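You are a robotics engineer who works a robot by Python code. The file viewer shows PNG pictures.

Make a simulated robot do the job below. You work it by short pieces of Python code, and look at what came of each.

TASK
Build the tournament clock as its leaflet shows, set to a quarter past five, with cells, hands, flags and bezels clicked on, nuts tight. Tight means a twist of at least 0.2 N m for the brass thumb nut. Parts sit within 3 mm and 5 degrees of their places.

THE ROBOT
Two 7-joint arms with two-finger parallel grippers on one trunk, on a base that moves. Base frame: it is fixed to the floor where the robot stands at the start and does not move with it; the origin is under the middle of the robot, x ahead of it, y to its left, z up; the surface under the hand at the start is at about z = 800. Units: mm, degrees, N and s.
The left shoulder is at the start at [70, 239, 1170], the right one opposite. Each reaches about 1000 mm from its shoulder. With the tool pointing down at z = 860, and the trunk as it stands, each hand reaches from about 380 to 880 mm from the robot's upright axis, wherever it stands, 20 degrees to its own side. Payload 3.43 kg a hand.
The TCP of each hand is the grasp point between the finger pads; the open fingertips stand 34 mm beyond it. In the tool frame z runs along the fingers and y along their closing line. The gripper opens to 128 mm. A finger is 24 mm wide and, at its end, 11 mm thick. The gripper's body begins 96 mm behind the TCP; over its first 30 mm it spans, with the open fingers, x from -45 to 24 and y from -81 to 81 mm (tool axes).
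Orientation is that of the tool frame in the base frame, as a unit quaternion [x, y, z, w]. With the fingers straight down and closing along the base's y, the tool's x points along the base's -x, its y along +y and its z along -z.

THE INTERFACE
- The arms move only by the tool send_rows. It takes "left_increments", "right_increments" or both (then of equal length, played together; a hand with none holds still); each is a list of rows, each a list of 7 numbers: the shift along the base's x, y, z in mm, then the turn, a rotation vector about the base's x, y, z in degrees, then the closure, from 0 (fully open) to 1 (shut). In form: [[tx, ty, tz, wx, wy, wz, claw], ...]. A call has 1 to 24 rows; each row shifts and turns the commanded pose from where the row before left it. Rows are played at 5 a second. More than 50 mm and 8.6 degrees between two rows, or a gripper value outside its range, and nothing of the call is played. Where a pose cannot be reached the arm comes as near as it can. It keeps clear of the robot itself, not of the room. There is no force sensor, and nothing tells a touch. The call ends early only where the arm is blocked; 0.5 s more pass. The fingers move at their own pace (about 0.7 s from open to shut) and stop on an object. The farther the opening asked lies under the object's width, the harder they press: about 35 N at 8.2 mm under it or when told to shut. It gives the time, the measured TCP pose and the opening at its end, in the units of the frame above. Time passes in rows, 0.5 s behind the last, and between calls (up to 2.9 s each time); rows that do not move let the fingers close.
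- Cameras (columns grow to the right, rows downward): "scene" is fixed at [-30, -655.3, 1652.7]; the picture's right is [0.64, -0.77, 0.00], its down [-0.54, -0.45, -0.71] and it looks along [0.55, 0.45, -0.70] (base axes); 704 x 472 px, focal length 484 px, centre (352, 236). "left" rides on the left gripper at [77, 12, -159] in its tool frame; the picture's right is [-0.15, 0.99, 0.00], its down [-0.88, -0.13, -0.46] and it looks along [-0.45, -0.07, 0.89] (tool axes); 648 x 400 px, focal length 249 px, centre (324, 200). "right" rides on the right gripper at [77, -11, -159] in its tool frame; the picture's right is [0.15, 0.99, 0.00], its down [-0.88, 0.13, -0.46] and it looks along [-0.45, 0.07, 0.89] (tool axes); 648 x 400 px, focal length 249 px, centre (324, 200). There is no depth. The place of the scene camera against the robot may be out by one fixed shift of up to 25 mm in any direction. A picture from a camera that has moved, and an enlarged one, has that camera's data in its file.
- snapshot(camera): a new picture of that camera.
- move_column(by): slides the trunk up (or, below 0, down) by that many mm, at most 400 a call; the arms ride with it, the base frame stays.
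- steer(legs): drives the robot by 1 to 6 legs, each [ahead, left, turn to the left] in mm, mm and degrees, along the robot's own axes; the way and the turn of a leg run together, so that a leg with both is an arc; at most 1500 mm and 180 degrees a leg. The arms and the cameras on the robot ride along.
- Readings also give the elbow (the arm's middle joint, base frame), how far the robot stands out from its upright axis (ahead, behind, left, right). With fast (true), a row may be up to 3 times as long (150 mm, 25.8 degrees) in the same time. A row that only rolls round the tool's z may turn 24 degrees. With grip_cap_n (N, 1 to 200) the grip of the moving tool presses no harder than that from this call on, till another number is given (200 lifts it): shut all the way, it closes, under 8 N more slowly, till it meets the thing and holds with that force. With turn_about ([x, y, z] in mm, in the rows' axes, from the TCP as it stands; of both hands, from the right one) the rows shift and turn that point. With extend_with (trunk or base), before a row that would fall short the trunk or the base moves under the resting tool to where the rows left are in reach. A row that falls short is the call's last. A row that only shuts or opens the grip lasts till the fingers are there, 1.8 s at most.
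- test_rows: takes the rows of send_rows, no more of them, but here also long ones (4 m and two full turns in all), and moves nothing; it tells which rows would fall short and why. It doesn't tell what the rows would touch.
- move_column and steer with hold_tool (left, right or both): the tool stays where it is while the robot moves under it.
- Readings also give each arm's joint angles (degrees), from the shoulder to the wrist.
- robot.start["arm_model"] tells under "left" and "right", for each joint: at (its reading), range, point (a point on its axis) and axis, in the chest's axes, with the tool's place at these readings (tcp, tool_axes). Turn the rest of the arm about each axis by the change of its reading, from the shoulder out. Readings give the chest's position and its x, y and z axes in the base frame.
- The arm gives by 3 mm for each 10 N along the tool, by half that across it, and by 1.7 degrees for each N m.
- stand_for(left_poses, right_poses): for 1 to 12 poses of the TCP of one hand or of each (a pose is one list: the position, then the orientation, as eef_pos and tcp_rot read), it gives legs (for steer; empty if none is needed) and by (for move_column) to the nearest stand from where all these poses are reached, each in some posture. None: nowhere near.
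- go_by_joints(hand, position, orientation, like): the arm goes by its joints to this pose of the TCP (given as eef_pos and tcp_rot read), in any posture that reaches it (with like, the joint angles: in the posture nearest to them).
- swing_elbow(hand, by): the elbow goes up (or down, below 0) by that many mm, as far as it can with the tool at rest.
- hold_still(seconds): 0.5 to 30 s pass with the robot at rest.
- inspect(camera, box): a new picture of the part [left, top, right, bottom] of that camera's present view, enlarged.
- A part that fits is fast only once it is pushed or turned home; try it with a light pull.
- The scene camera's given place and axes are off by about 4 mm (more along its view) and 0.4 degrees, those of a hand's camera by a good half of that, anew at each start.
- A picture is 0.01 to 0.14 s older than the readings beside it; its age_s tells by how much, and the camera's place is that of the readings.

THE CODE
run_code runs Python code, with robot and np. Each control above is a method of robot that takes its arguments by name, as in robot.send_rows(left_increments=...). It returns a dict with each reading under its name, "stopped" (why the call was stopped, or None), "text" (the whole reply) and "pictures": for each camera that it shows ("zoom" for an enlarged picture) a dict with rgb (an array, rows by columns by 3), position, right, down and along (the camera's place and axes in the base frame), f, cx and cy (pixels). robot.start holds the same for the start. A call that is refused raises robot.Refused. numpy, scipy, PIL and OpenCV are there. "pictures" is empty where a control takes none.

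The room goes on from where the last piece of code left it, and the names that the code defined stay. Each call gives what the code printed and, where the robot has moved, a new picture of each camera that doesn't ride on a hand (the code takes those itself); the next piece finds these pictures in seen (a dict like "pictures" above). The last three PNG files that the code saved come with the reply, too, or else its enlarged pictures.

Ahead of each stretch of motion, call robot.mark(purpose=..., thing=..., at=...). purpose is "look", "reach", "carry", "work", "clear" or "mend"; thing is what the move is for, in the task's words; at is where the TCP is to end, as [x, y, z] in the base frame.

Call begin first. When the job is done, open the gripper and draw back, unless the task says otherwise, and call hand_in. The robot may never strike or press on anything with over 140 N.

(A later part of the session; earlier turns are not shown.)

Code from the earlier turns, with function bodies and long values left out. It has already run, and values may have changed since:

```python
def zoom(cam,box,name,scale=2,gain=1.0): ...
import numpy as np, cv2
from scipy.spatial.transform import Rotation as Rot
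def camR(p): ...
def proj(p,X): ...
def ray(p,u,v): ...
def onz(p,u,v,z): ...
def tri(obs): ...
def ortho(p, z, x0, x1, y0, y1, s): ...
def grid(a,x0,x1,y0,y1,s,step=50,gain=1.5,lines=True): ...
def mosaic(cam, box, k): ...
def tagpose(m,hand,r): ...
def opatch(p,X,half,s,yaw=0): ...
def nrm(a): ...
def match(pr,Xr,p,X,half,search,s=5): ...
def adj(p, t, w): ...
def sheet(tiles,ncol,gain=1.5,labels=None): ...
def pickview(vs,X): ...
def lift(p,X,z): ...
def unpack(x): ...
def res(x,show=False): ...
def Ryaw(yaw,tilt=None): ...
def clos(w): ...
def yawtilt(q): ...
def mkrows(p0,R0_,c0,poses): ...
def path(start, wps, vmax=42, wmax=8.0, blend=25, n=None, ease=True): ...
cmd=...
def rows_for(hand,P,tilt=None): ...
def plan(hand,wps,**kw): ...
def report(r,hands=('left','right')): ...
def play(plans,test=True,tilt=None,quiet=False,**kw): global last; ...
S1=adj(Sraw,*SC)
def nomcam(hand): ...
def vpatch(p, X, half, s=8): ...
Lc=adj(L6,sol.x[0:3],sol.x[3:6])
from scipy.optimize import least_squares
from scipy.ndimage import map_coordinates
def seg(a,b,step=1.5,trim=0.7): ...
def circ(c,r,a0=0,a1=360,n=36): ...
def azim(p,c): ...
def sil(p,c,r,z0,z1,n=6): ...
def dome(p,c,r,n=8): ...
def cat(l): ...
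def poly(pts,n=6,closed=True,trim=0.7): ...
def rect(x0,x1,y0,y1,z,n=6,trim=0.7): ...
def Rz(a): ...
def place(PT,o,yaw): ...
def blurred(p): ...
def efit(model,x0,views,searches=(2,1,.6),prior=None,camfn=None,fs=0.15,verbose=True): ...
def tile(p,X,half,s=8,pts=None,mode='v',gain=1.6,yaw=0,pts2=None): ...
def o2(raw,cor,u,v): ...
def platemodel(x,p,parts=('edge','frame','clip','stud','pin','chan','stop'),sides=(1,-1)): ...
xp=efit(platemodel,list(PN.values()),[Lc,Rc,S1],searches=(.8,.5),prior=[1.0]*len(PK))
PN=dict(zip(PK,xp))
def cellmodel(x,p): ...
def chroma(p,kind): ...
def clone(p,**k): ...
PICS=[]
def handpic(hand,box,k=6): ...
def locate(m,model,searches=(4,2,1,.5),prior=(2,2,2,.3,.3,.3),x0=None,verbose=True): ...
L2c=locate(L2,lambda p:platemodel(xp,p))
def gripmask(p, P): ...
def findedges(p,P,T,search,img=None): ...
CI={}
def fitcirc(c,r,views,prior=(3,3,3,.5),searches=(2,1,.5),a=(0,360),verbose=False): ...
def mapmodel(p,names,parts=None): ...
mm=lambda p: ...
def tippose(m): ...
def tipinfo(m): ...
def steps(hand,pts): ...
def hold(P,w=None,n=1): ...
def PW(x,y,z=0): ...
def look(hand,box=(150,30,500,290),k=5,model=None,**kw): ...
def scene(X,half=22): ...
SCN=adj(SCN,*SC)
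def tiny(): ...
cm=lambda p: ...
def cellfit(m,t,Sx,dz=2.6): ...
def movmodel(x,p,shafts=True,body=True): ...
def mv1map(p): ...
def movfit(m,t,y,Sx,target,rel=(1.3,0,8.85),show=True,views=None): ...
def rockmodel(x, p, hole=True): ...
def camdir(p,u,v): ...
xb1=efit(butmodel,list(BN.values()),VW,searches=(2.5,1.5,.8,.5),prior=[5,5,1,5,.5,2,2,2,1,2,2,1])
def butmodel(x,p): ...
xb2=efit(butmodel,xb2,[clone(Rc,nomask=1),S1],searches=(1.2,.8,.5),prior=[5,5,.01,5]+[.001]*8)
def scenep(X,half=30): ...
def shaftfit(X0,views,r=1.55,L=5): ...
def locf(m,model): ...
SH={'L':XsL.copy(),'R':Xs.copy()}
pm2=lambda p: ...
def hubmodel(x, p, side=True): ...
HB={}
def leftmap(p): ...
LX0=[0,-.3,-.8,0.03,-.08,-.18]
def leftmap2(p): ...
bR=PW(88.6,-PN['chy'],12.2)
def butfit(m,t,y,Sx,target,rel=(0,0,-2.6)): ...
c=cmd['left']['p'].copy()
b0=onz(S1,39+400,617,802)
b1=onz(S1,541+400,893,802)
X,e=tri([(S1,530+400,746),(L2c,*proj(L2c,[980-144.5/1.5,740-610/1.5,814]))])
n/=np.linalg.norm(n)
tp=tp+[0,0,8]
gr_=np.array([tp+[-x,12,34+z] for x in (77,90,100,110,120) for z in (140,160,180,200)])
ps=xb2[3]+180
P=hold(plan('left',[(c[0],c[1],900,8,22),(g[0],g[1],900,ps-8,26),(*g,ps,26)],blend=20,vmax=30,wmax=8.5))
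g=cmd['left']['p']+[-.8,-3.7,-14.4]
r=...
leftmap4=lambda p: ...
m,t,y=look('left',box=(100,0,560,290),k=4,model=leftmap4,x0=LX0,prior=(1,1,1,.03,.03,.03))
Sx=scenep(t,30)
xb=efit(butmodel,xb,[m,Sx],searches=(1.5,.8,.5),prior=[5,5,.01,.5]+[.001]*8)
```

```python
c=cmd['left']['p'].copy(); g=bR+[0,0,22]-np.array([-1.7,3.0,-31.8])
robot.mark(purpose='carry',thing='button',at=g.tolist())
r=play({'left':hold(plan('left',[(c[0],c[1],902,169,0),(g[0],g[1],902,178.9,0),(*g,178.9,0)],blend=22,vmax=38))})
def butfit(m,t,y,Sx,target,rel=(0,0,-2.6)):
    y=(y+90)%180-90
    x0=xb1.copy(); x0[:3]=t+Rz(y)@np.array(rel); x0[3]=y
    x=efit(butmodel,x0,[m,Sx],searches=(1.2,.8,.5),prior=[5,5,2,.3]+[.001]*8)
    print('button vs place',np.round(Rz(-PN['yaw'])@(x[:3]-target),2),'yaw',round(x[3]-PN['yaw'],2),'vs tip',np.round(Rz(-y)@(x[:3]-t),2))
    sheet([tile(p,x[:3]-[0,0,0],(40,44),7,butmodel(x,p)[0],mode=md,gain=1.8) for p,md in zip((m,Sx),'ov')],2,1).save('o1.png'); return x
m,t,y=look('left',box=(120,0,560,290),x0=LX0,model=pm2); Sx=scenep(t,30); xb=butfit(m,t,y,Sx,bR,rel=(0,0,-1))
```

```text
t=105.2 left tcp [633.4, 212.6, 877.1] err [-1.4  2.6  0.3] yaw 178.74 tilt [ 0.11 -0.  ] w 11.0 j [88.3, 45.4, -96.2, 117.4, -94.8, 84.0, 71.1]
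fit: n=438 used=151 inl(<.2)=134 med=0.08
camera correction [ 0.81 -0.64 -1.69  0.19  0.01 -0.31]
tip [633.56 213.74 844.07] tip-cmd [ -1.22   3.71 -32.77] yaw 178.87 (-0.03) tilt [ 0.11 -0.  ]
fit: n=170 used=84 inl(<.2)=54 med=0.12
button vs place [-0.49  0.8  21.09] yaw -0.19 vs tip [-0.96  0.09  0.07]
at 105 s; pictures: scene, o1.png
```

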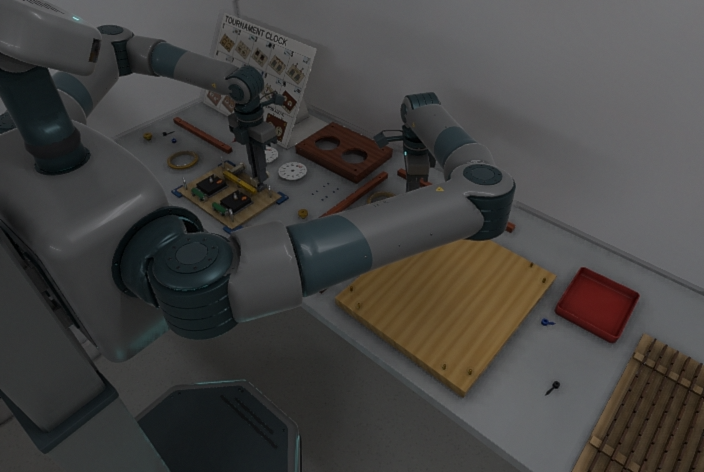

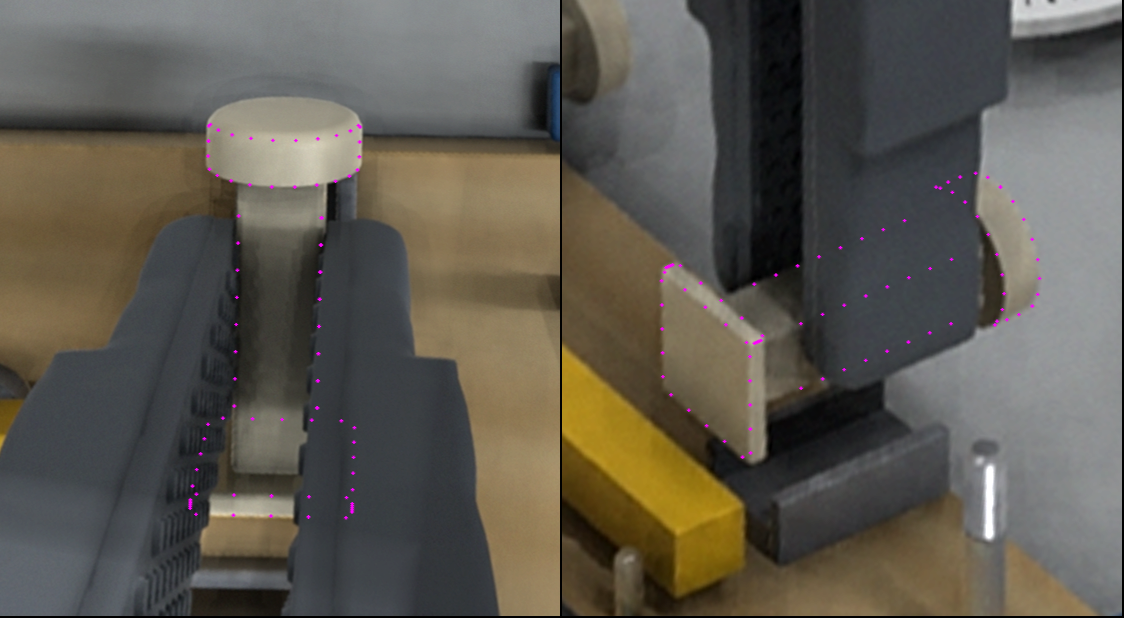

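```python
relb=xb[:3]-t
robot.mark(purpose='carry',thing='button',at=[bR[0],bR[1],864])
r=play({'left':steps('left',[dict(dx=.3,dy=-.7,dz=-5),dict(dz=-5.5),dict(dz=-2.5)])})
m,t,y=look('left',box=(120,0,560,290),k=4,x0=LX0,model=pm2); print('button vs place',np.round(t+relb-bR,2)); tiny()
```

```text
t=106.4 left tcp [634.3, 211.4, 863.5] err [-0.8  2.1 -0.3] yaw 178.74 tilt [ 0.11 -0.12] w 11.0 j [87.1, 45.0, -96.6, 116.9, -96.1, 83.2, 71.1]
fit: n=438 used=149 inl(<.2)=121 med=0.09
camera correction [ 0.81 -0.88  0.47  0.1  -0.03 -0.19]
tip [634.77 212.05 831.62] tip-cmd [ -0.31   2.72 -32.22] yaw 178.80 (-0.10) tilt [ 0.05 -0.08]
button vs place [ 0.73 -0.88  8.64]
at 106 s; pictures: scene, o0.png
```

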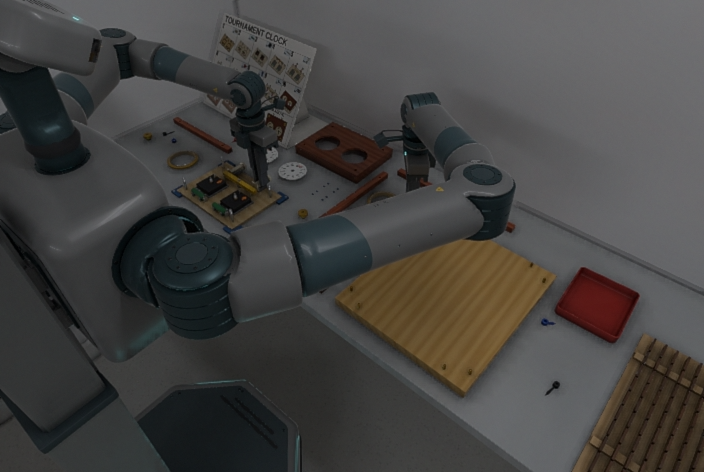

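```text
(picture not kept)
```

```python
robot.mark(purpose='carry',thing='button',at=[bR[0],bR[1],856])
r=play({'left':steps('left',[dict(dx=-.6,dy=.8,dz=-.8),dict(dz=-2),dict(dz=-3),dict(dz=-2.6)])})
m,t,y=look('left',box=(120,0,560,290),x0=LX0,model=pm2); Sx=scenep(t,30); xb=butfit(m,t,y,Sx,bR,rel=(-1,0,0))
```

```text
t=107.9 left tcp [633.8, 213.2, 855.6] err [-0.7  3.1  0.2] yaw 178.74 tilt [-0. -0.] w 11.0 j [86.3, 45.2, -96.9, 116.9, -96.9, 82.7, 71.0]
fit: n=438 used=142 inl(<.2)=127 med=0.08
camera correction [ 0.09 -1.34 -1.07  0.07 -0.06 -0.26]
tip [633.82 213.32 824.  ] tip-cmd [ -0.66   3.18 -31.44] yaw 178.82 (-0.08) tilt [ 0.01 -0.06]
fit: n=170 used=82 inl(<.2)=53 med=0.14
button vs place [-0.19  0.24  1.18] yaw -0.13 vs tip [-0.92 -0.05  0.22]
at 108 s; pictures: scene, o1.png
```

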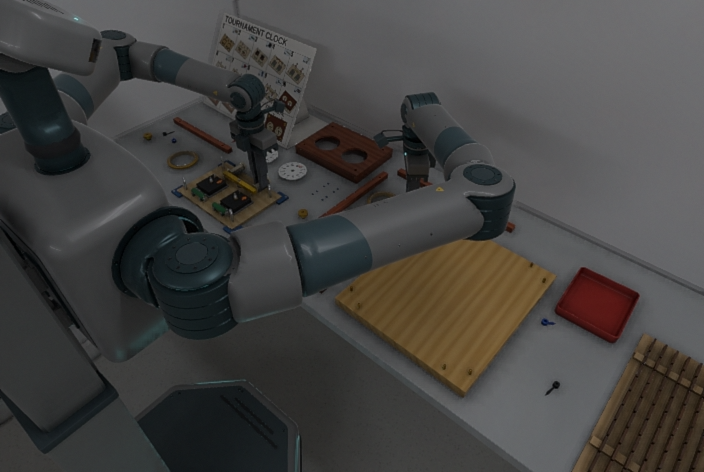

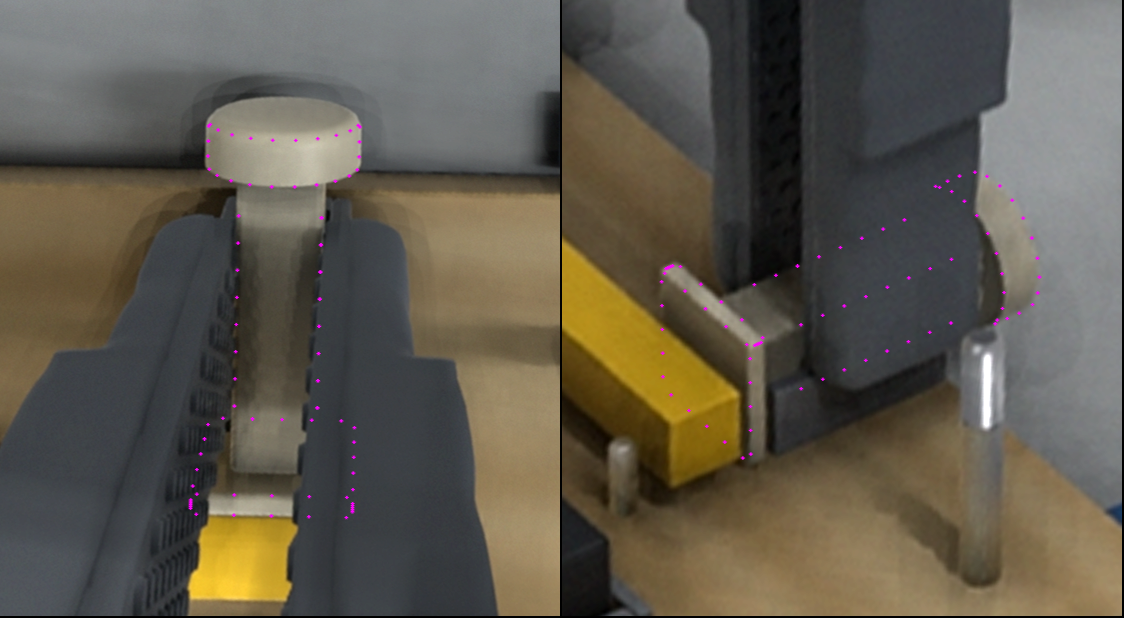

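```python
def dialmodel(x,p,outer=True):
    # x,y,ztop,yaw,R,hole r,flag hole r,flag dist,flag az
    a=np.radians(x[3]+x[8]); L=[circ(x[:3],x[5],n=24),circ([x[0]+x[7]*np.cos(a),x[1]+x[7]*np.sin(a),x[2]],x[6],n=20)]
    if outer:
        az=azim(p,x[:2]); L.append(circ(x[:3],x[4],az-85,az+85,30))
    return cat(L)
DR=efit(dialmodel,[*CI['dialR'][:3],-12,40.2,5.27,3.8,24.3,25.7],[Lc,L2c,S1],searches=(2,1,.5),prior=[1,1,1,9,.5,.5,.5,1,.001]); print(np.round(DR,2))
DL=efit(dialmodel,[*CI['dialL'][:3],7,40.2,5.27,3.8,24.3,25.7],[Lc,L2c,S1],searches=(2,1,.5),prior=[1,1,1,9,.5,.5,.5,1,.001]); print(np.round(DL,2))
c=cmd['left']['p'].copy()
robot.mark(purpose='clear',thing='button',at=[c[0],c[1],880])
play({'left':steps('left',[dict(w=20,dz=.3),dict(dz=4)])},quiet=True)
g=np.array([DR[0],DR[1],824])-np.array([-1.2,2.5,-32.3])
robot.mark(purpose='reach',thing='dial',at=g.tolist())
r=play({'left':hold(plan('left',[(c[0],c[1],892,179,22),(g[0],g[1],892,180+DR[3],94),(*g,180+DR[3],94)],blend=20,vmax=28))})
dmap=lambda p:cat([dialmodel(DR,p),dialmodel(DL,p),platemodel(xp,p,('edge','stud')),mapmodel(p,['nutA','caseNL','caseNR'])])
m,t,y=look('left',box=(60,0,580,290),k=4,model=dmap,x0=LX0,searches=(2.5,1.5,.8,.5))
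print('dial vs tip',np.round(DR[:3]-t,2))
sheet([tile(m,DR[:3]+[-20,40,0],(130,90),4,dmap(m)[0],mode='o',gain=1.3)],1,1).save('o1.png')
```

```text
fit: n=222 used=211 inl(<.2)=206 med=0.05
[740.99 202.92 814.42 -12.63  40.15   5.27   3.7   24.05  25.7 ]
fit: n=222 used=222 inl(<.2)=215 med=0.05
[743.42 323.35 814.28   7.4   40.18   5.25   3.71  24.06  25.7 ]
t=111.2 left tcp [741.7, 203.3, 853.0] err [-0.5  2.9 -3.3] yaw 167.26 tilt [0.13 0.1 ] w 94.2 j [86.9, 36.6, -96.2, 94.7, -93.4, 82.1, 45.7]
fit: n=412 used=146 inl(<.2)=118 med=0.09
camera correction [ 1.16 -0.55 -1.39 -0.16 -0.09 -0.25]
tip [741.6  203.45 821.27] tip-cmd [ -0.6    3.03 -35.03] yaw 167.36 (-0.02) tilt [ 0.   -0.13]
dial vs tip [-0.6  -0.53 -6.85]
at 111 s; pictures: scene, o1.png
```

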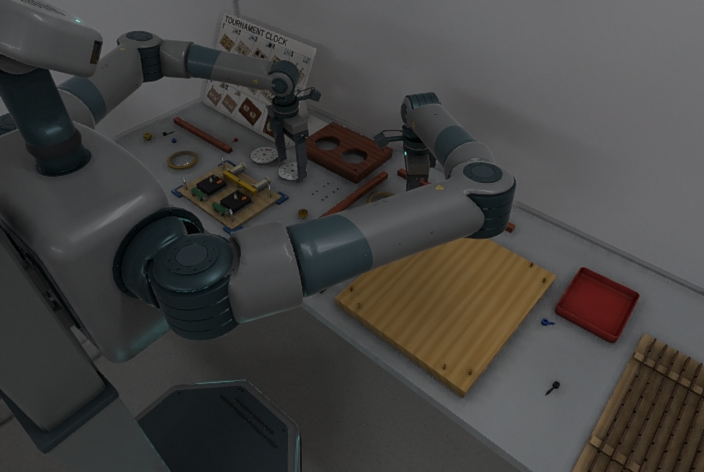

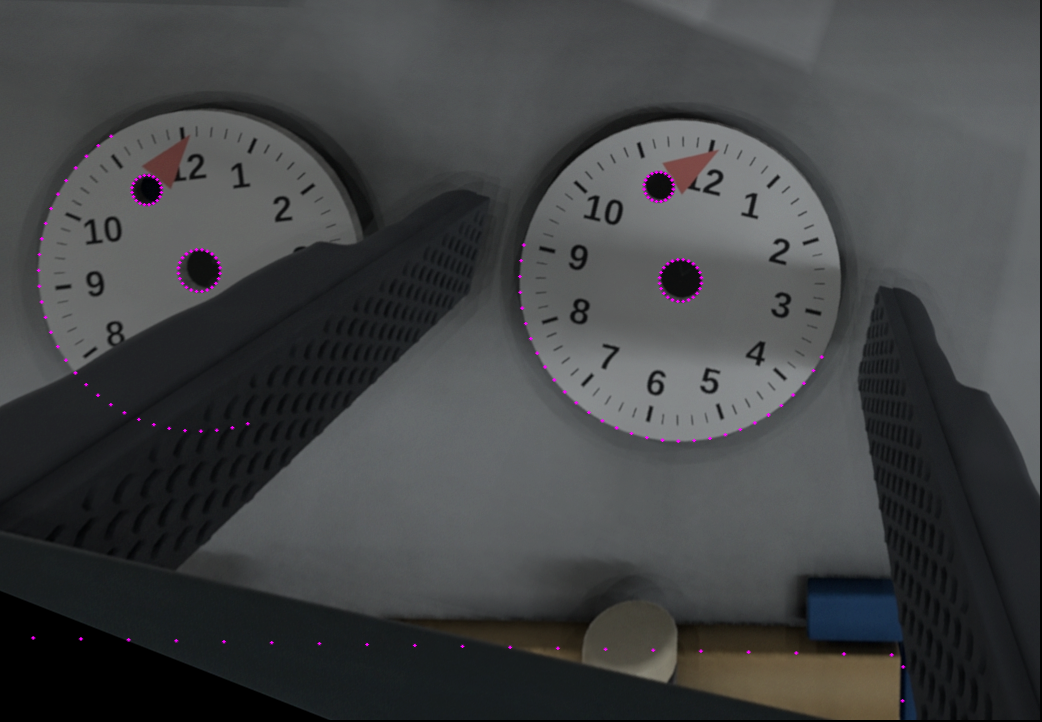

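```python
g=cmd['left']['p']+[-.6,-.5,-13.2]
robot.mark(purpose='reach',thing='dial',at=g.tolist())
r=play({'left':steps('left',[dict(dx=-.6,dy=-.5,dz=-5.5,w=89),dict(dz=-5),dict(dz=-2.7),dict(),dict(w=0)])},grip_cap_n=15)
dmap2=lambda p:cat([dialmodel(DL,p),platemodel(xp,p,('edge','stud')),mapmodel(p,['nutA','caseNL','caseNR','scrFR'])])
m,t,y=look('left',box=(60,0,580,290),k=4,model=dmap2,x0=LX0,searches=(2,1,.5),prior=(1,1,1,.03,.03,.03))
d_=efit(dialmodel,DR,[m],searches=(2,1,.5),prior=[5,5,5,5]+[.001]*5); print(np.round(d_[:4],2),'vs tip',np.round(d_[:3]-t,2),d_[3]-y)
Sx=scenep(t,30); sheet([tile(Sx,DR[:3],(70,50),6,dialmodel(d_,Sx)[0],gain=1.3)],1,1).save('o1.png')
```

```text
t=113.2 left tcp [740.0, 202.1, 842.3] err [-1.6  2.2 -0.8] yaw 167.26 tilt [0.37 0.19] w 79.0 j [86.0, 36.4, -96.6, 94.6, -94.3, 81.5, 46.0]
fit: n=362 used=86 inl(<.2)=70 med=0.10
camera correction [-0.13  0.34 -0.95  0.04 -0.08 -0.18]
tip [740.53 203.56 809.52] tip-cmd [ -1.07   3.64 -33.58] yaw 167.43 (+0.06) tilt [0.32 0.02]
fit: n=74 used=68 inl(<.2)=52 med=0.06
[740.71 203.6  813.86 -13.51] vs tip [0.18 0.04 4.34] -180.93622605147377
at 113 s; pictures: scene, o1.png
```

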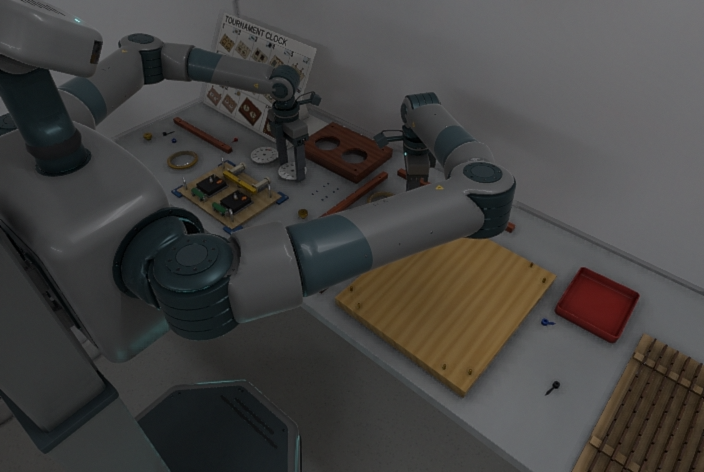

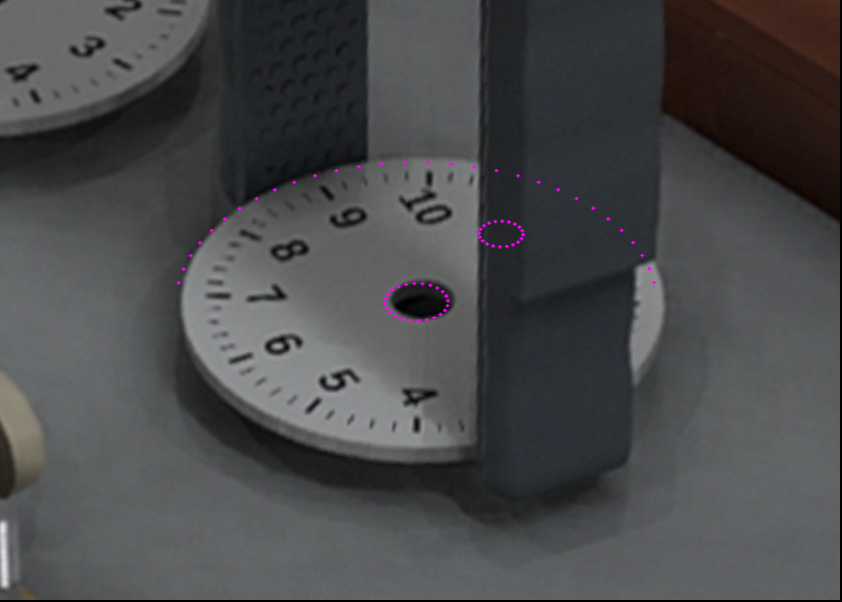

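```python
c=cmd['left']['p'].copy(); g=np.array([SH['R'][0],SH['R'][1],850.5])-np.array([-1.2,3.0,-32])
robot.mark(purpose='carry',thing='dial',at=g.tolist())
r=play({'left':hold(plan('left',[(c[0],c[1],903,168,0),(g[0],g[1],903,179.6,0),(*g,179.6,0)],blend=22,vmax=34))})
pm3=lambda p:platemodel(xp,p,('edge','stud','chan'))
m,t,y=look('left',box=(100,0,560,290),x0=LX0,model=pm3); Sx=scenep(t,40)
d_=efit(dialmodel,[*(t+[0,0,4.6]),y-180.9,*DR[4:]],[m,Sx],searches=(2,1,.5),prior=[5,5,5,5]+[.001]*5); print(np.round(d_[:4],2),'vs tip',np.round(d_[:3]-t,2),'vs shaft',np.round(d_[:3]-SH['R'],2))
S2=scenep([741,250,805],30)
sheet([tile(m,d_[:3],(60,60),6,dialmodel(d_,m)[0],mode='o',gain=1.2,pts2=pm3(m)[0]),tile(Sx,d_[:3]-[0,0,10],(55,50),6,dialmodel(d_,Sx)[0],gain=1.3),tile(S2,[741,215,805],(50,50),4,gain=1.5)],3,1).save('o1.png')
```

```text
t=115.6 left tcp [546.4, 212.5, 883.5] err [-0.9  0.8  1. ] yaw 179.43 tilt [0.12 0.11] w 78.5 j [88.2, 49.1, -96.6, 132.9, -96.4, 85.1, 83.6]
fit: n=256 used=202 inl(<.2)=166 med=0.06
camera correction [ 0.4  -0.45 -0.35  0.04 -0.1  -0.21]
tip [546.67 213.1  852.24] tip-cmd [ -0.65   1.38 -30.26] yaw 179.51 (-0.09) tilt [0.07 0.13]
fit: n=148 used=105 inl(<.2)=48 med=0.21
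[ 5.4538e+02  2.1374e+02  8.5550e+02 -5.1000e-01] vs tip [-1.29  0.64  3.26] vs shaft [-0.74 -0.98  9.46]
at 116 s; pictures: scene
```

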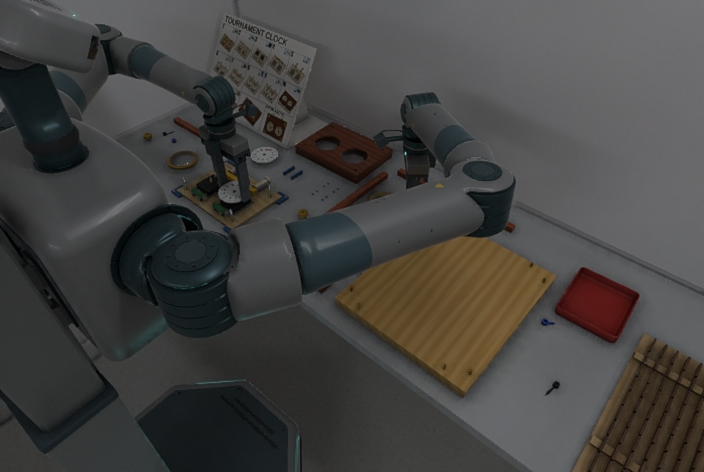

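View /workdir/runs/start0/o1.png

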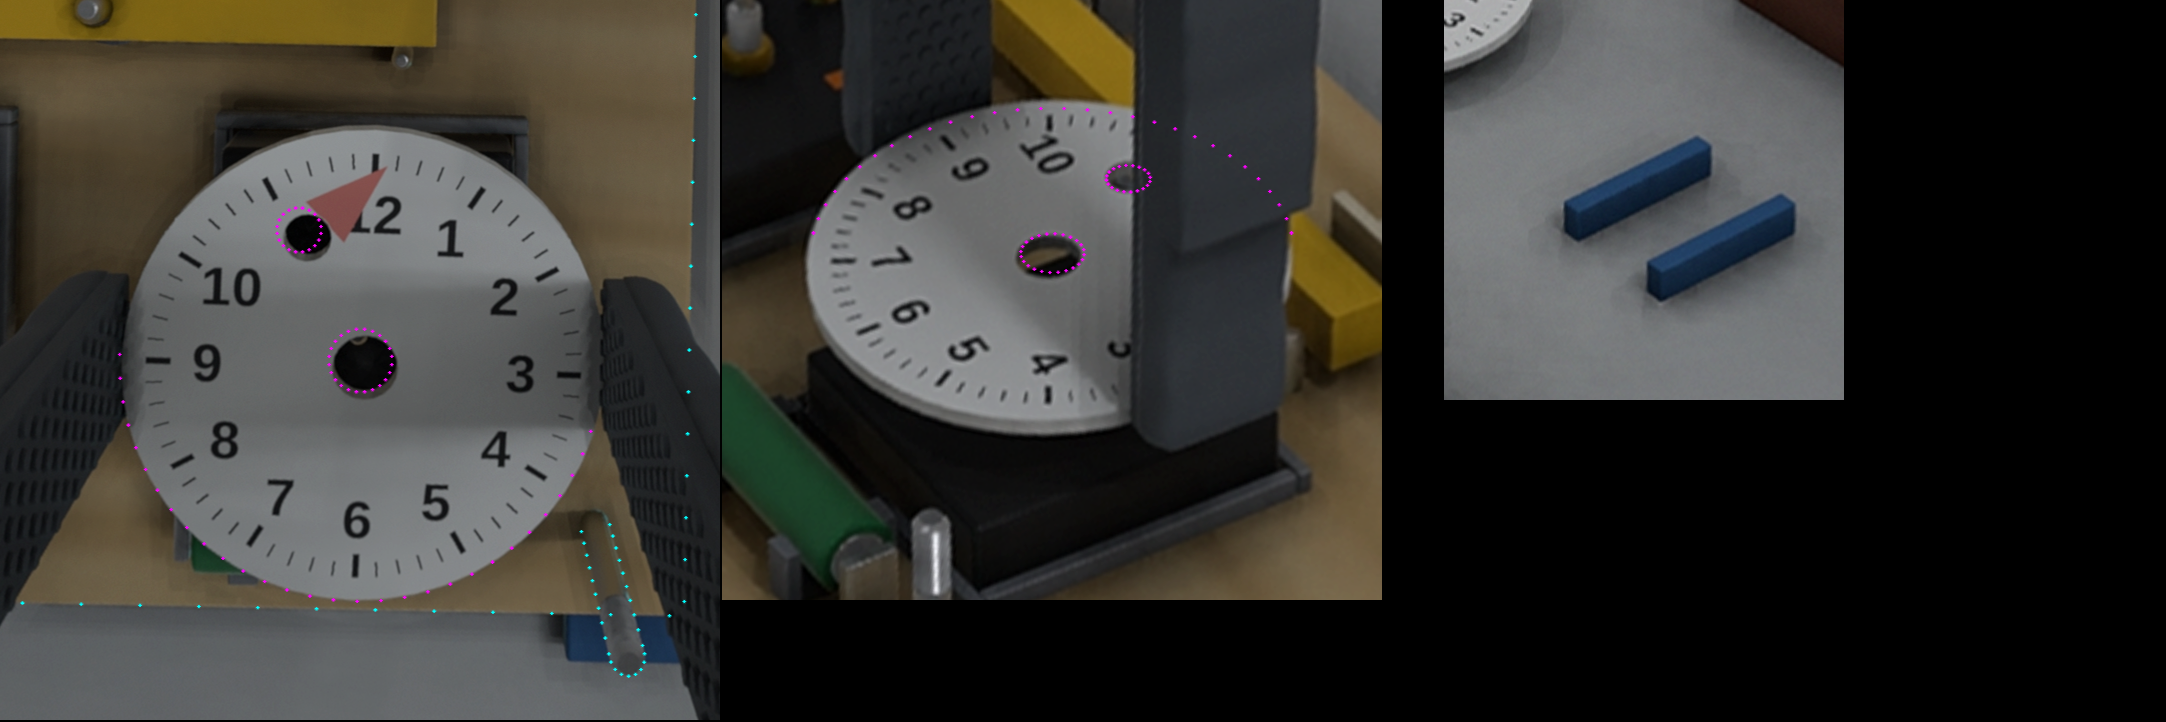

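```python
lib6=r'''
def hp(a,s1,s2):
    g=np.log(a.astype(np.float32).mean(2)+8); return cv2.GaussianBlur(g,(0,0),s1)-cv2.GaussianBlur(g,(0,0),s2)
def posemat(x): return Rot.from_rotvec(np.radians([x[4],x[5],0])).as_matrix()@Rz(x[3])
def texfit(tex,s,pts,x0,views,prior,levels=(1.2,.6,.3),verbose=True):
    # tex: top view (up=+x, left=+y), s px/mm, centred; pts: (N,2) object coords
    x=np.array(x0,float); x0=x.copy(); n=tex.shape[0]//2
    for b in levels:
        T=map_coordinates(hp(tex,b*s,4*b*s),[n-pts[:,0]*s,n-pts[:,1]*s],order=1); T/=T.std()
        data=[]
        for p in views:
            R=posemat(x); g=(np.arange(2*n+1)-n)/s; A,Bq=np.meshgrid(-g,-g,indexing='ij')
            W=x[:3]+A[...,None]*R[:,0]+Bq[...,None]*R[:,1]; uv=proj(p,W)-.5
            I=hp(cv2.remap(p['rgb'],uv[...,0].astype(np.float32),uv[...,1].astype(np.float32),cv2.INTER_CUBIC),b*s,4*b*s)
            P=x[:3]+pts@R[:,:2].T; ok=~gripmask(p,P) if not p.get('nomask') else np.ones(len(P),bool)
            if 'vis' in p: ok&=p['vis'](P)
            v=map_coordinates(I,[n-pts[:,0]*s,n-pts[:,1]*s],order=1)
            data.append((p,I/(np.median(np.abs(v[ok]))/np.median(np.abs(T[ok]))),x[:3].copy(),R,ok))
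        def rs(x):
            P=x[:3]+pts@posemat(x)[:,:2].T; r=[]
            for p,I,c,R,ok in data:
                o=np.array(p['position']); D=P[ok]-o; Q=(o+D*(((c-o)@R[:,2])/(D@R[:,2]))[:,None]-c)@R
                r.append(map_coordinates(I,[n-Q[:,0]*s,n-Q[:,1]*s],order=1,mode='nearest')-T[ok])
            return np.concatenate(r+[(x-x0)/np.array(prior)])
        so=least_squares(lambda d:rs(x+d),np.zeros(6),loss='cauchy',f_scale=.5,max_nfev=25,diff_step=None,jac=lambda d:np.stack([(rs(x+d+.02*e)-rs(x+d-.02*e))/.04 for e in np.eye(6)],1)); x=x+so.x
    if verbose: print('texfit med',round(float(np.median(np.abs(so.fun))),2))
    return x
'''
open('lib6.py','w').write(lib6); exec(lib6)
mref=[p for p in [L2c]][0]
DT=(opatch(Lc,DL[:3],45,6,yaw=DL[3]-.37).astype(float)+opatch(L2c,DL[:3],45,6,yaw=DL[3]-.37))/2
gg=np.arange(-38,38.1,.6); A_,B_=np.meshgrid(gg,gg); rr=np.hypot(A_,B_); ok=(rr>19)&(rr<37.5)&(np.hypot(A_-21.6,B_-10.55)>6)
DP=np.c_[A_[ok],B_[ok]]
def scenevis(t,yaw,w):
    Rt=Ryaw(yaw).as_matrix(); o=(np.array(SCN['position'])-t)@Rt
    def f(P):
        D=(P-t)@Rt-o; hid=np.zeros(len(P),bool)
        for lo,hi in (([-13.5,w/2-1,-45],[13.5,w/2+13,1.5]),([-13.5,-w/2-13,-45],[13.5,-w/2+1,1.5]),([-14.5,w/2-1,-140],[14.5,w/2+19,-40]),([-14.5,-w/2-19,-140],[14.5,-w/2+1,-40])):
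            t0=(np.array(lo)-o)/D; t1=(np.array(hi)-o)/D; a=np.minimum(t0,t1).max(1); b=np.maximum(t0,t1).min(1); hid|=(a<b)&(a<1)
        return ~hid
    return f
def dialpose(x0,m,Sx,t,y,w=80,target=None):
    x=texfit(DT,6,DP,x0,[m,clone(Sx,vis=scenevis(t,y,w))],prior=[3,3,3,3,9,9])
    print('dial',np.round(x,2),'vs tip',np.round(x[:3]-t,2),'' if target is None else 'vs shaft %s'%np.round(x[:3]-target,2))
    R=posemat(x); P,_=cat([circ([0,0,0],40.15,n=48),circ([0,0,0],5.27,n=20),circ([21.6,10.55,0],3.7,n=16)]); P=x[:3]+P@R.T
    sheet([tile(m,x[:3],(50,48),6,P,mode='o',gain=1.2),tile(Sx,x[:3]-[0,0,8],(50,48),6,P,gain=1.3)],2,1).save('o1.png'); return x
dp=dialpose([546.3,213.1,856.3,-2.1,0,-4],m,Sx,t,y,target=SH['R'])
```

```text
texfit med 0.05
dial [544.14 213.01 855.74  -2.82   1.92  -3.22] vs tip [-2.52 -0.09  3.5 ] vs shaft [-1.97 -1.72  9.69]
at 116 s; pictures: o1.png
```

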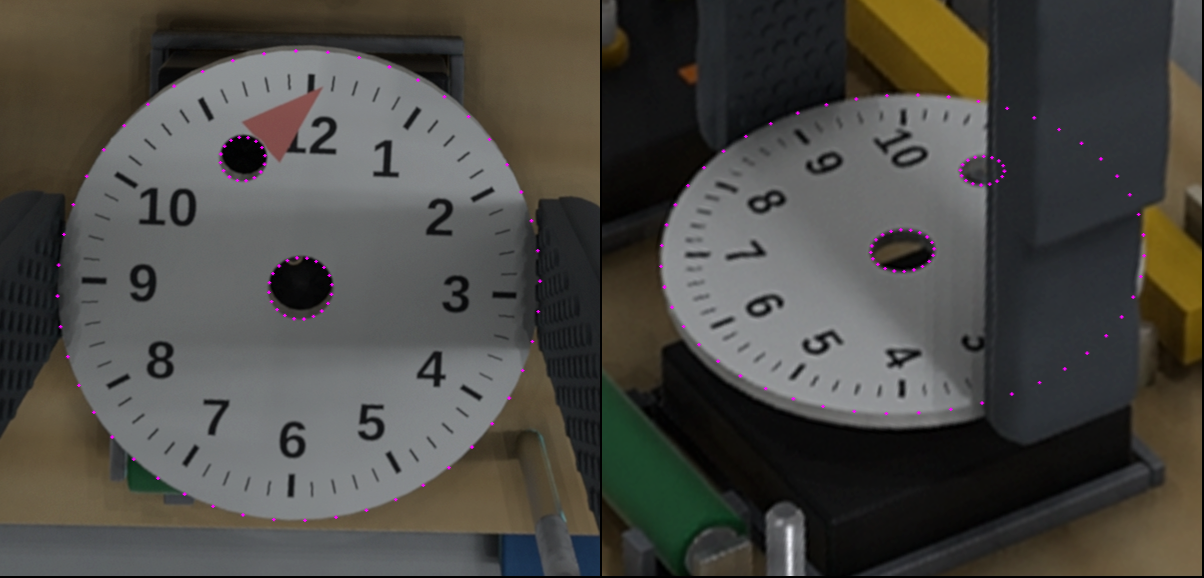

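```python
reld=dp-np.r_[t,y,0,0]
robot.mark(purpose='carry',thing='dial',at=[SH['R'][0],SH['R'][1],865])
r=play({'left':steps('left',[dict(dx=1.7,dy=1.4,dz=-3,dyaw=1.6),dict(dz=-6),dict(dz=-6),dict(dz=-3)])})
m,t,y=look('left',box=(100,0,560,290),x0=LX0,model=pm3); Sx=scenep(t,40)
dp=dialpose(reld+np.r_[t,y,0,0],m,Sx,t,y,target=SH['R'])
```

```text
t=116.8 left tcp [548.7, 215.2, 864.7] err [-0.3  2.1  0.2] yaw -179.08 tilt [0.11 0.34] w 78.5 j [85.9, 49.3, -97.5, 132.1, -99.2, 84.1, 84.4]
fit: n=256 used=185 inl(<.2)=154 med=0.06
camera correction [ 1.01  0.43 -0.93  0.02 -0.04 -0.17]
tip [548.28 215.49 831.8 ] tip-cmd [ -0.73   2.37 -32.7 ] yaw -179.03 (-0.23) tilt [0.09 0.23]
texfit med 0.05
dial [ 545.77  215.36  835.36 -361.36    2.     -3.07] vs tip [-2.52 -0.14  3.56] vs shaft [ -0.35   0.63 -10.69]
at 117 s; pictures: scene, o1.png
```

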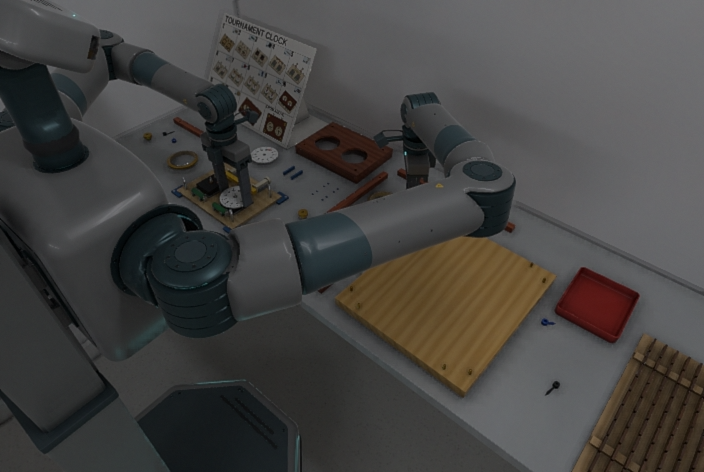

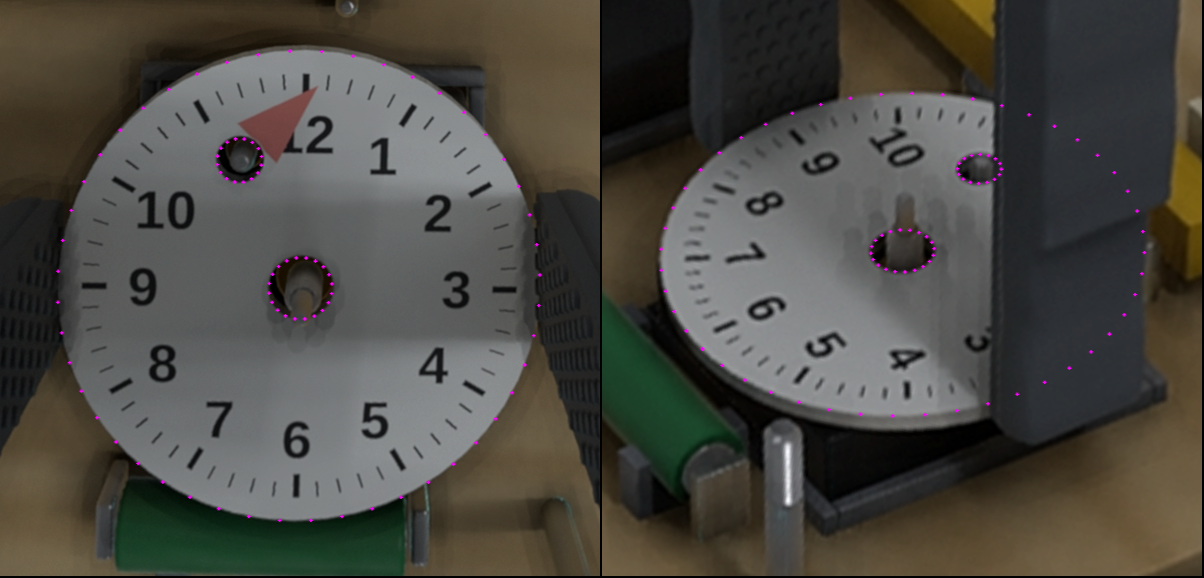

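```python
reld=dp-np.r_[t,y,0,0]
robot.mark(purpose='carry',thing='dial',at=[SH['R'][0],SH['R'][1],860])
r=play({'left':steps('left',[dict(dx=.2,dy=-.7,dyaw=.2),dict(),dict(dz=-2),dict(dz=-2),dict(dz=-1.3)])})
m,t,y=look('left',box=(100,0,560,290),x0=LX0,model=pm3); Sx=scenep(t,40)
x0=reld+np.r_[t,y,0,0]; x0[4:]*=.5
dp=dialpose(x0,m,Sx,t,y,target=SH['R']); print('top over plate',dp[2]-PN['oz'])
```

```text
t=118.0 left tcp [549.0, 214.8, 860.9] err [-0.2  2.4  1.7] yaw -178.63 tilt [-0.12  0.23] w 78.5 j [85.4, 49.4, -97.5, 131.9, -99.5, 83.8, 84.6]
fit: n=256 used=183 inl(<.2)=151 med=0.07
camera correction [ 1.62  0.12 -0.71  0.07 -0.06 -0.16]
tip [548.58 215.87 828.72] tip-cmd [ -0.63   3.45 -30.48] yaw -178.51 (+0.09) tilt [-0.09  0.3 ]
texfit med 0.06
dial [ 5.4618e+02  2.1572e+02  8.3231e+02 -3.6083e+02  1.8100e+00 -2.0000e-02] vs tip [-2.41 -0.15  3.59] vs shaft [  0.06   1.   -13.73]
top over plate 21.468603384134212
at 118 s; pictures: scene, o1.png
```

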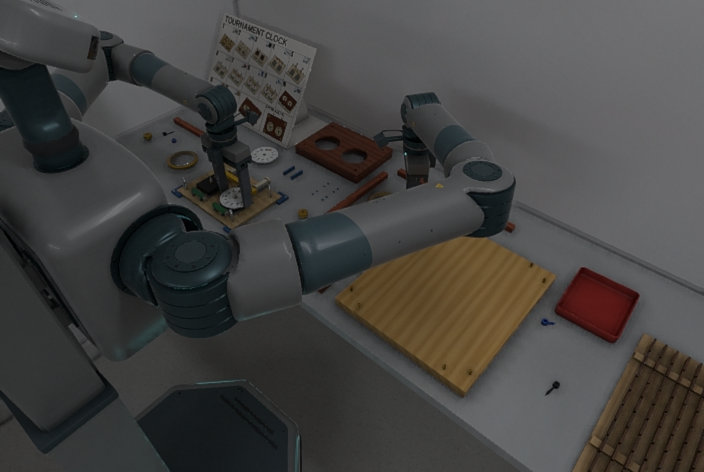

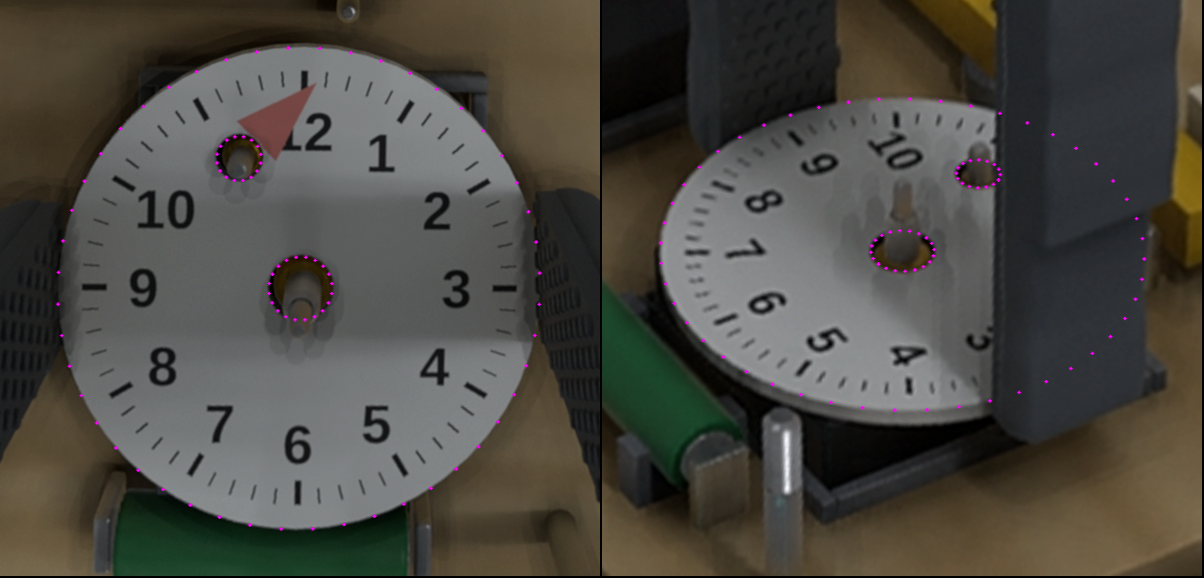

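```python
c=cmd['left']['p'].copy()
robot.mark(purpose='clear',thing='dial',at=[c[0],c[1],885])
play({'left':steps('left',[dict(w=90,dz=1),dict(dz=1),dict(dz=6)])},quiet=True)
g=np.array([DL[0],DL[1],825])-np.array([-0.9,3.0,-34])
robot.mark(purpose='reach',thing='dial',at=g.tolist())
r=play({'left':hold(plan('left',[(c[0],c[1],902,182,92),(g[0],g[1],902,180+DL[3],94),(*g,180+DL[3],94)],blend=22,vmax=34))})
dmap=lambda p:cat([dialmodel(DL,p),platemodel(xp,p,('edge','stud')),mapmodel(p,['h1','caseNL','scrFR']),hubmodel(HB['f1'],p)])
m,t,y=look('left',box=(60,0,580,290),k=4,model=dmap,x0=LX0,searches=(2.5,1.5,.8,.5),prior=(1,1,1,.05,.05,.05))
print('dial vs tip',np.round(DL[:3]-t,2))
Sx=scenep(SH['R'],30)
x=texfit(DT,6,DP,[dp[0],dp[1],831.2,-.8,0,0],[Sx],prior=[3,3,.3,3,2,2]); print('right dial',np.round(x,2),x[2]-PN['oz'])
sheet([tile(m,DL[:3],(80,50),5,dmap(m)[0],mode='o',gain=1.3),tile(Sx,x[:3],(50,42),6,gain=1.3)],2,1).save('o1.png')
```

```text
t=121.8 left tcp [743.3, 321.1, 858.8] err [-1.   0.8 -0.2] yaw -172.78 tilt [0.11 0.01] w 93.2 j [86.8, 48.1, -95.9, 93.3, -92.8, 81.8, 52.7]
fit: n=386 used=170 inl(<.2)=142 med=0.09
camera correction [-0.96  0.1   0.33  0.01 -0.   -0.18]
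tip [743.2  323.84 826.77] tip-cmd [ -1.13   3.49 -32.23] yaw -172.73 (-0.13) tilt [0.09 0.06]
dial vs tip [  0.23  -0.49 -12.49]
texfit med 0.05
right dial [ 5.4635e+02  2.1630e+02  8.3110e+02 -8.1000e-01 -7.0000e-02 -2.0000e-02] 20.25837017706897
at 122 s; pictures: scene, o1.png
```

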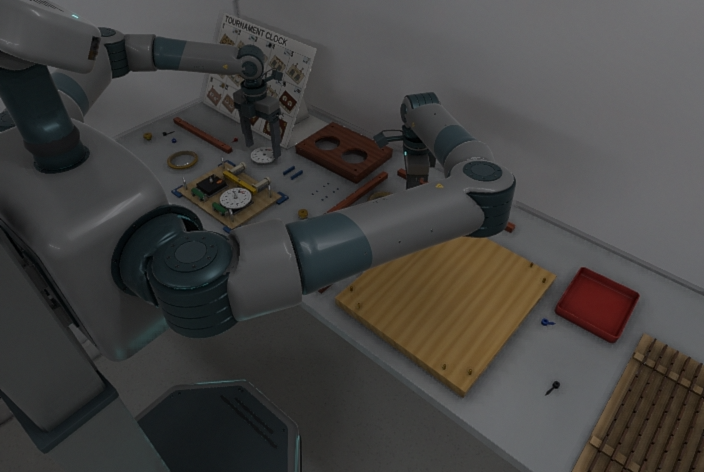

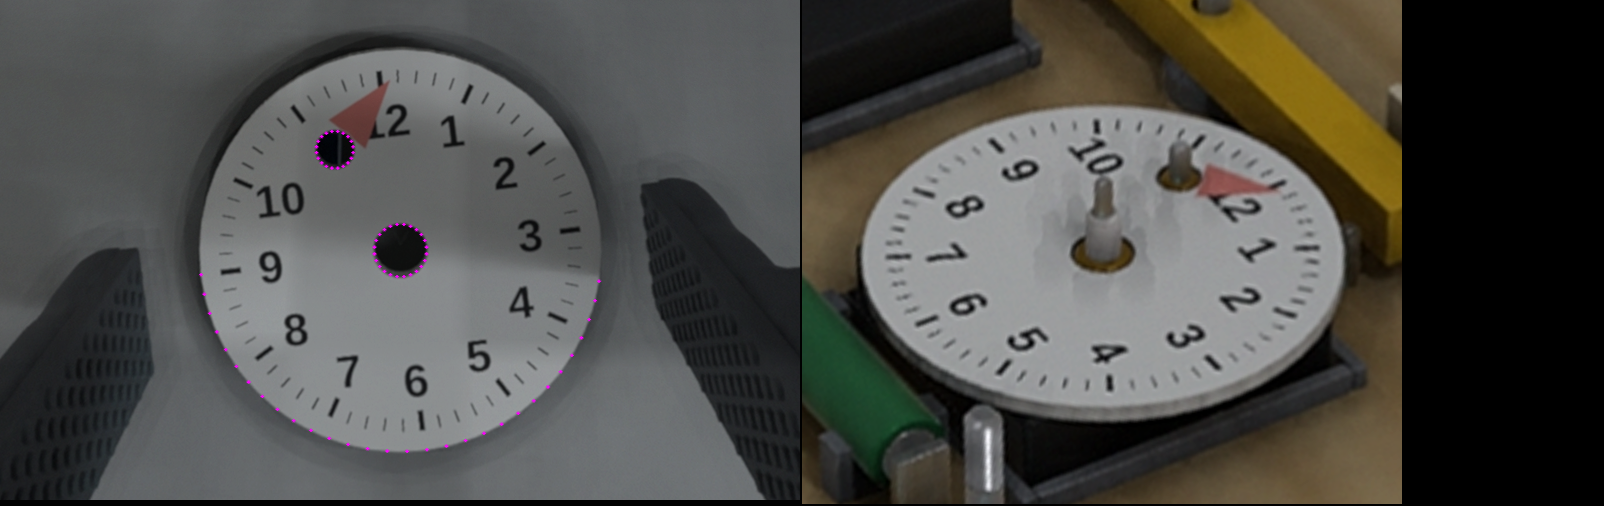

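```python
g=cmd['left']['p']+[.2,-.5,-20.6]
robot.mark(purpose='reach',thing='dial',at=g.tolist())
r=play({'left':steps('left',[dict(dx=.2,dy=-.5,dz=-8,w=89),dict(dz=-8.6),dict(dz=-4),dict(),dict(w=0)])},grip_cap_n=15)
if 77<r['left_gripper_width']<81:
    c=cmd['left']['p'].copy(); g=np.array([SH['L'][0],SH['L'][1],849])-np.array([-.8,2.2,-31.3])
    robot.mark(purpose='carry',thing='dial',at=g.tolist())
    r=play({'left':hold(plan('left',[(c[0],c[1],903,187,0),(g[0],g[1],903,179.5,0),(*g,179.5,0)],blend=24,vmax=30))})
    m,t,y=look('left',box=(100,0,560,290),x0=LX0,model=pm3); Sx=scenep(t,40)
    d_=efit(dialmodel,[*(t+[0,0,6.5]),(y%360)-180.4,*DR[4:]],[m],searches=(3,2,1,.5),prior=[5,5,.5,5]+[.001]*5)
    dp=dialpose([*d_[:4],0,0],m,Sx,t,y,target=SH['L'])
```

```text
t=123.9 left tcp [743.1, 324.0, 838.6] err [-1.4  4.2  0.2] yaw -172.78 tilt [-0.14  0.34] w 78.9 j [84.9, 47.6, -96.2, 92.2, -93.8, 80.2, 52.2]
t=126.7 left tcp [548.4, 321.3, 879.5] err [-1.5  3.8 -0.8] yaw 179.31 tilt [0.12 0.34] w 78.9 j [87.7, 64.9, -96.7, 131.1, -96.6, 84.2, 65.9]
fit: n=256 used=231 inl(<.2)=207 med=0.06
camera correction [ 0.61 -1.49 -0.92 -0.04 -0.23 -0.24]
tip [548.37 321.91 847.7 ] tip-cmd [ -1.55   4.39 -32.6 ] yaw 179.50 (-0.00) tilt [0.07 0.23]
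fit: n=74 used=69 inl(<.2)=51 med=0.06
texfit med 0.05
dial [ 5.4737e+02  3.2190e+02  8.5674e+02 -7.3000e-01  1.0000e-02  9.0000e-02] vs tip [-1.   -0.01  9.04] vs shaft [-1.75  2.18 10.87]
at 127 s; pictures: scene, o1.png
```

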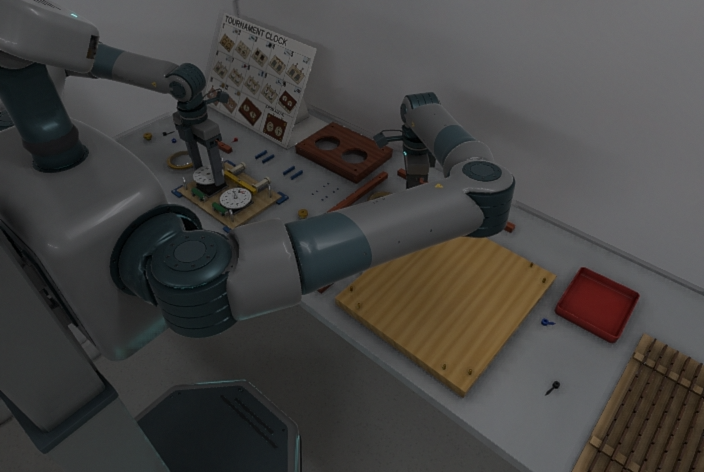

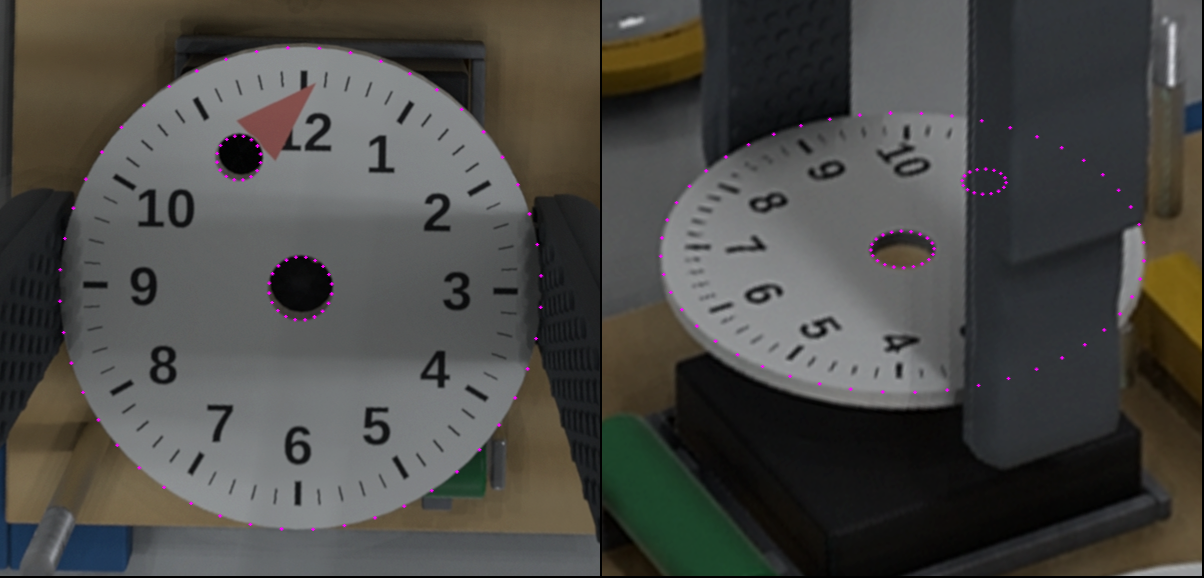

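```python
reld=dp-np.r_[t,y%360,0,0]
robot.mark(purpose='carry',thing='dial',at=[SH['L'][0],SH['L'][1],860])
r=play({'left':steps('left',[dict(dx=1.3,dy=-2.1,dz=-3.5,dyaw=-.3),dict(dz=-7),dict(dz=-6.5),dict(dz=-3)])})
m,t,y=look('left',box=(100,0,560,290),x0=LX0,model=pm3); Sx=scenep(t,40)
dp=dialpose(reld+np.r_[t,y%360,0,0],m,Sx,t,y,target=SH['L'])
```

```text
t=127.9 left tcp [551.6, 318.9, 860.0] err [ 0.4  3.5 -0.3] yaw 179.31 tilt [0.12 0.34] w 78.9 j [85.4, 64.1, -97.5, 130.1, -99.1, 82.6, 66.1]
fit: n=256 used=202 inl(<.2)=182 med=0.06
camera correction [ 0.52  0.34  0.18 -0.03 -0.07 -0.24]
tip [551.16 319.76 828.27] tip-cmd [ -0.06   4.34 -32.03] yaw 179.51 (+0.31) tilt [0.05 0.24]
texfit med 0.05
dial [ 5.5018e+02  3.1974e+02  8.3736e+02 -7.2000e-01  1.0000e-02  7.0000e-02] vs tip [-0.98 -0.02  9.09] vs shaft [ 1.06  0.02 -8.51]
at 128 s; pictures: scene, o1.png
```

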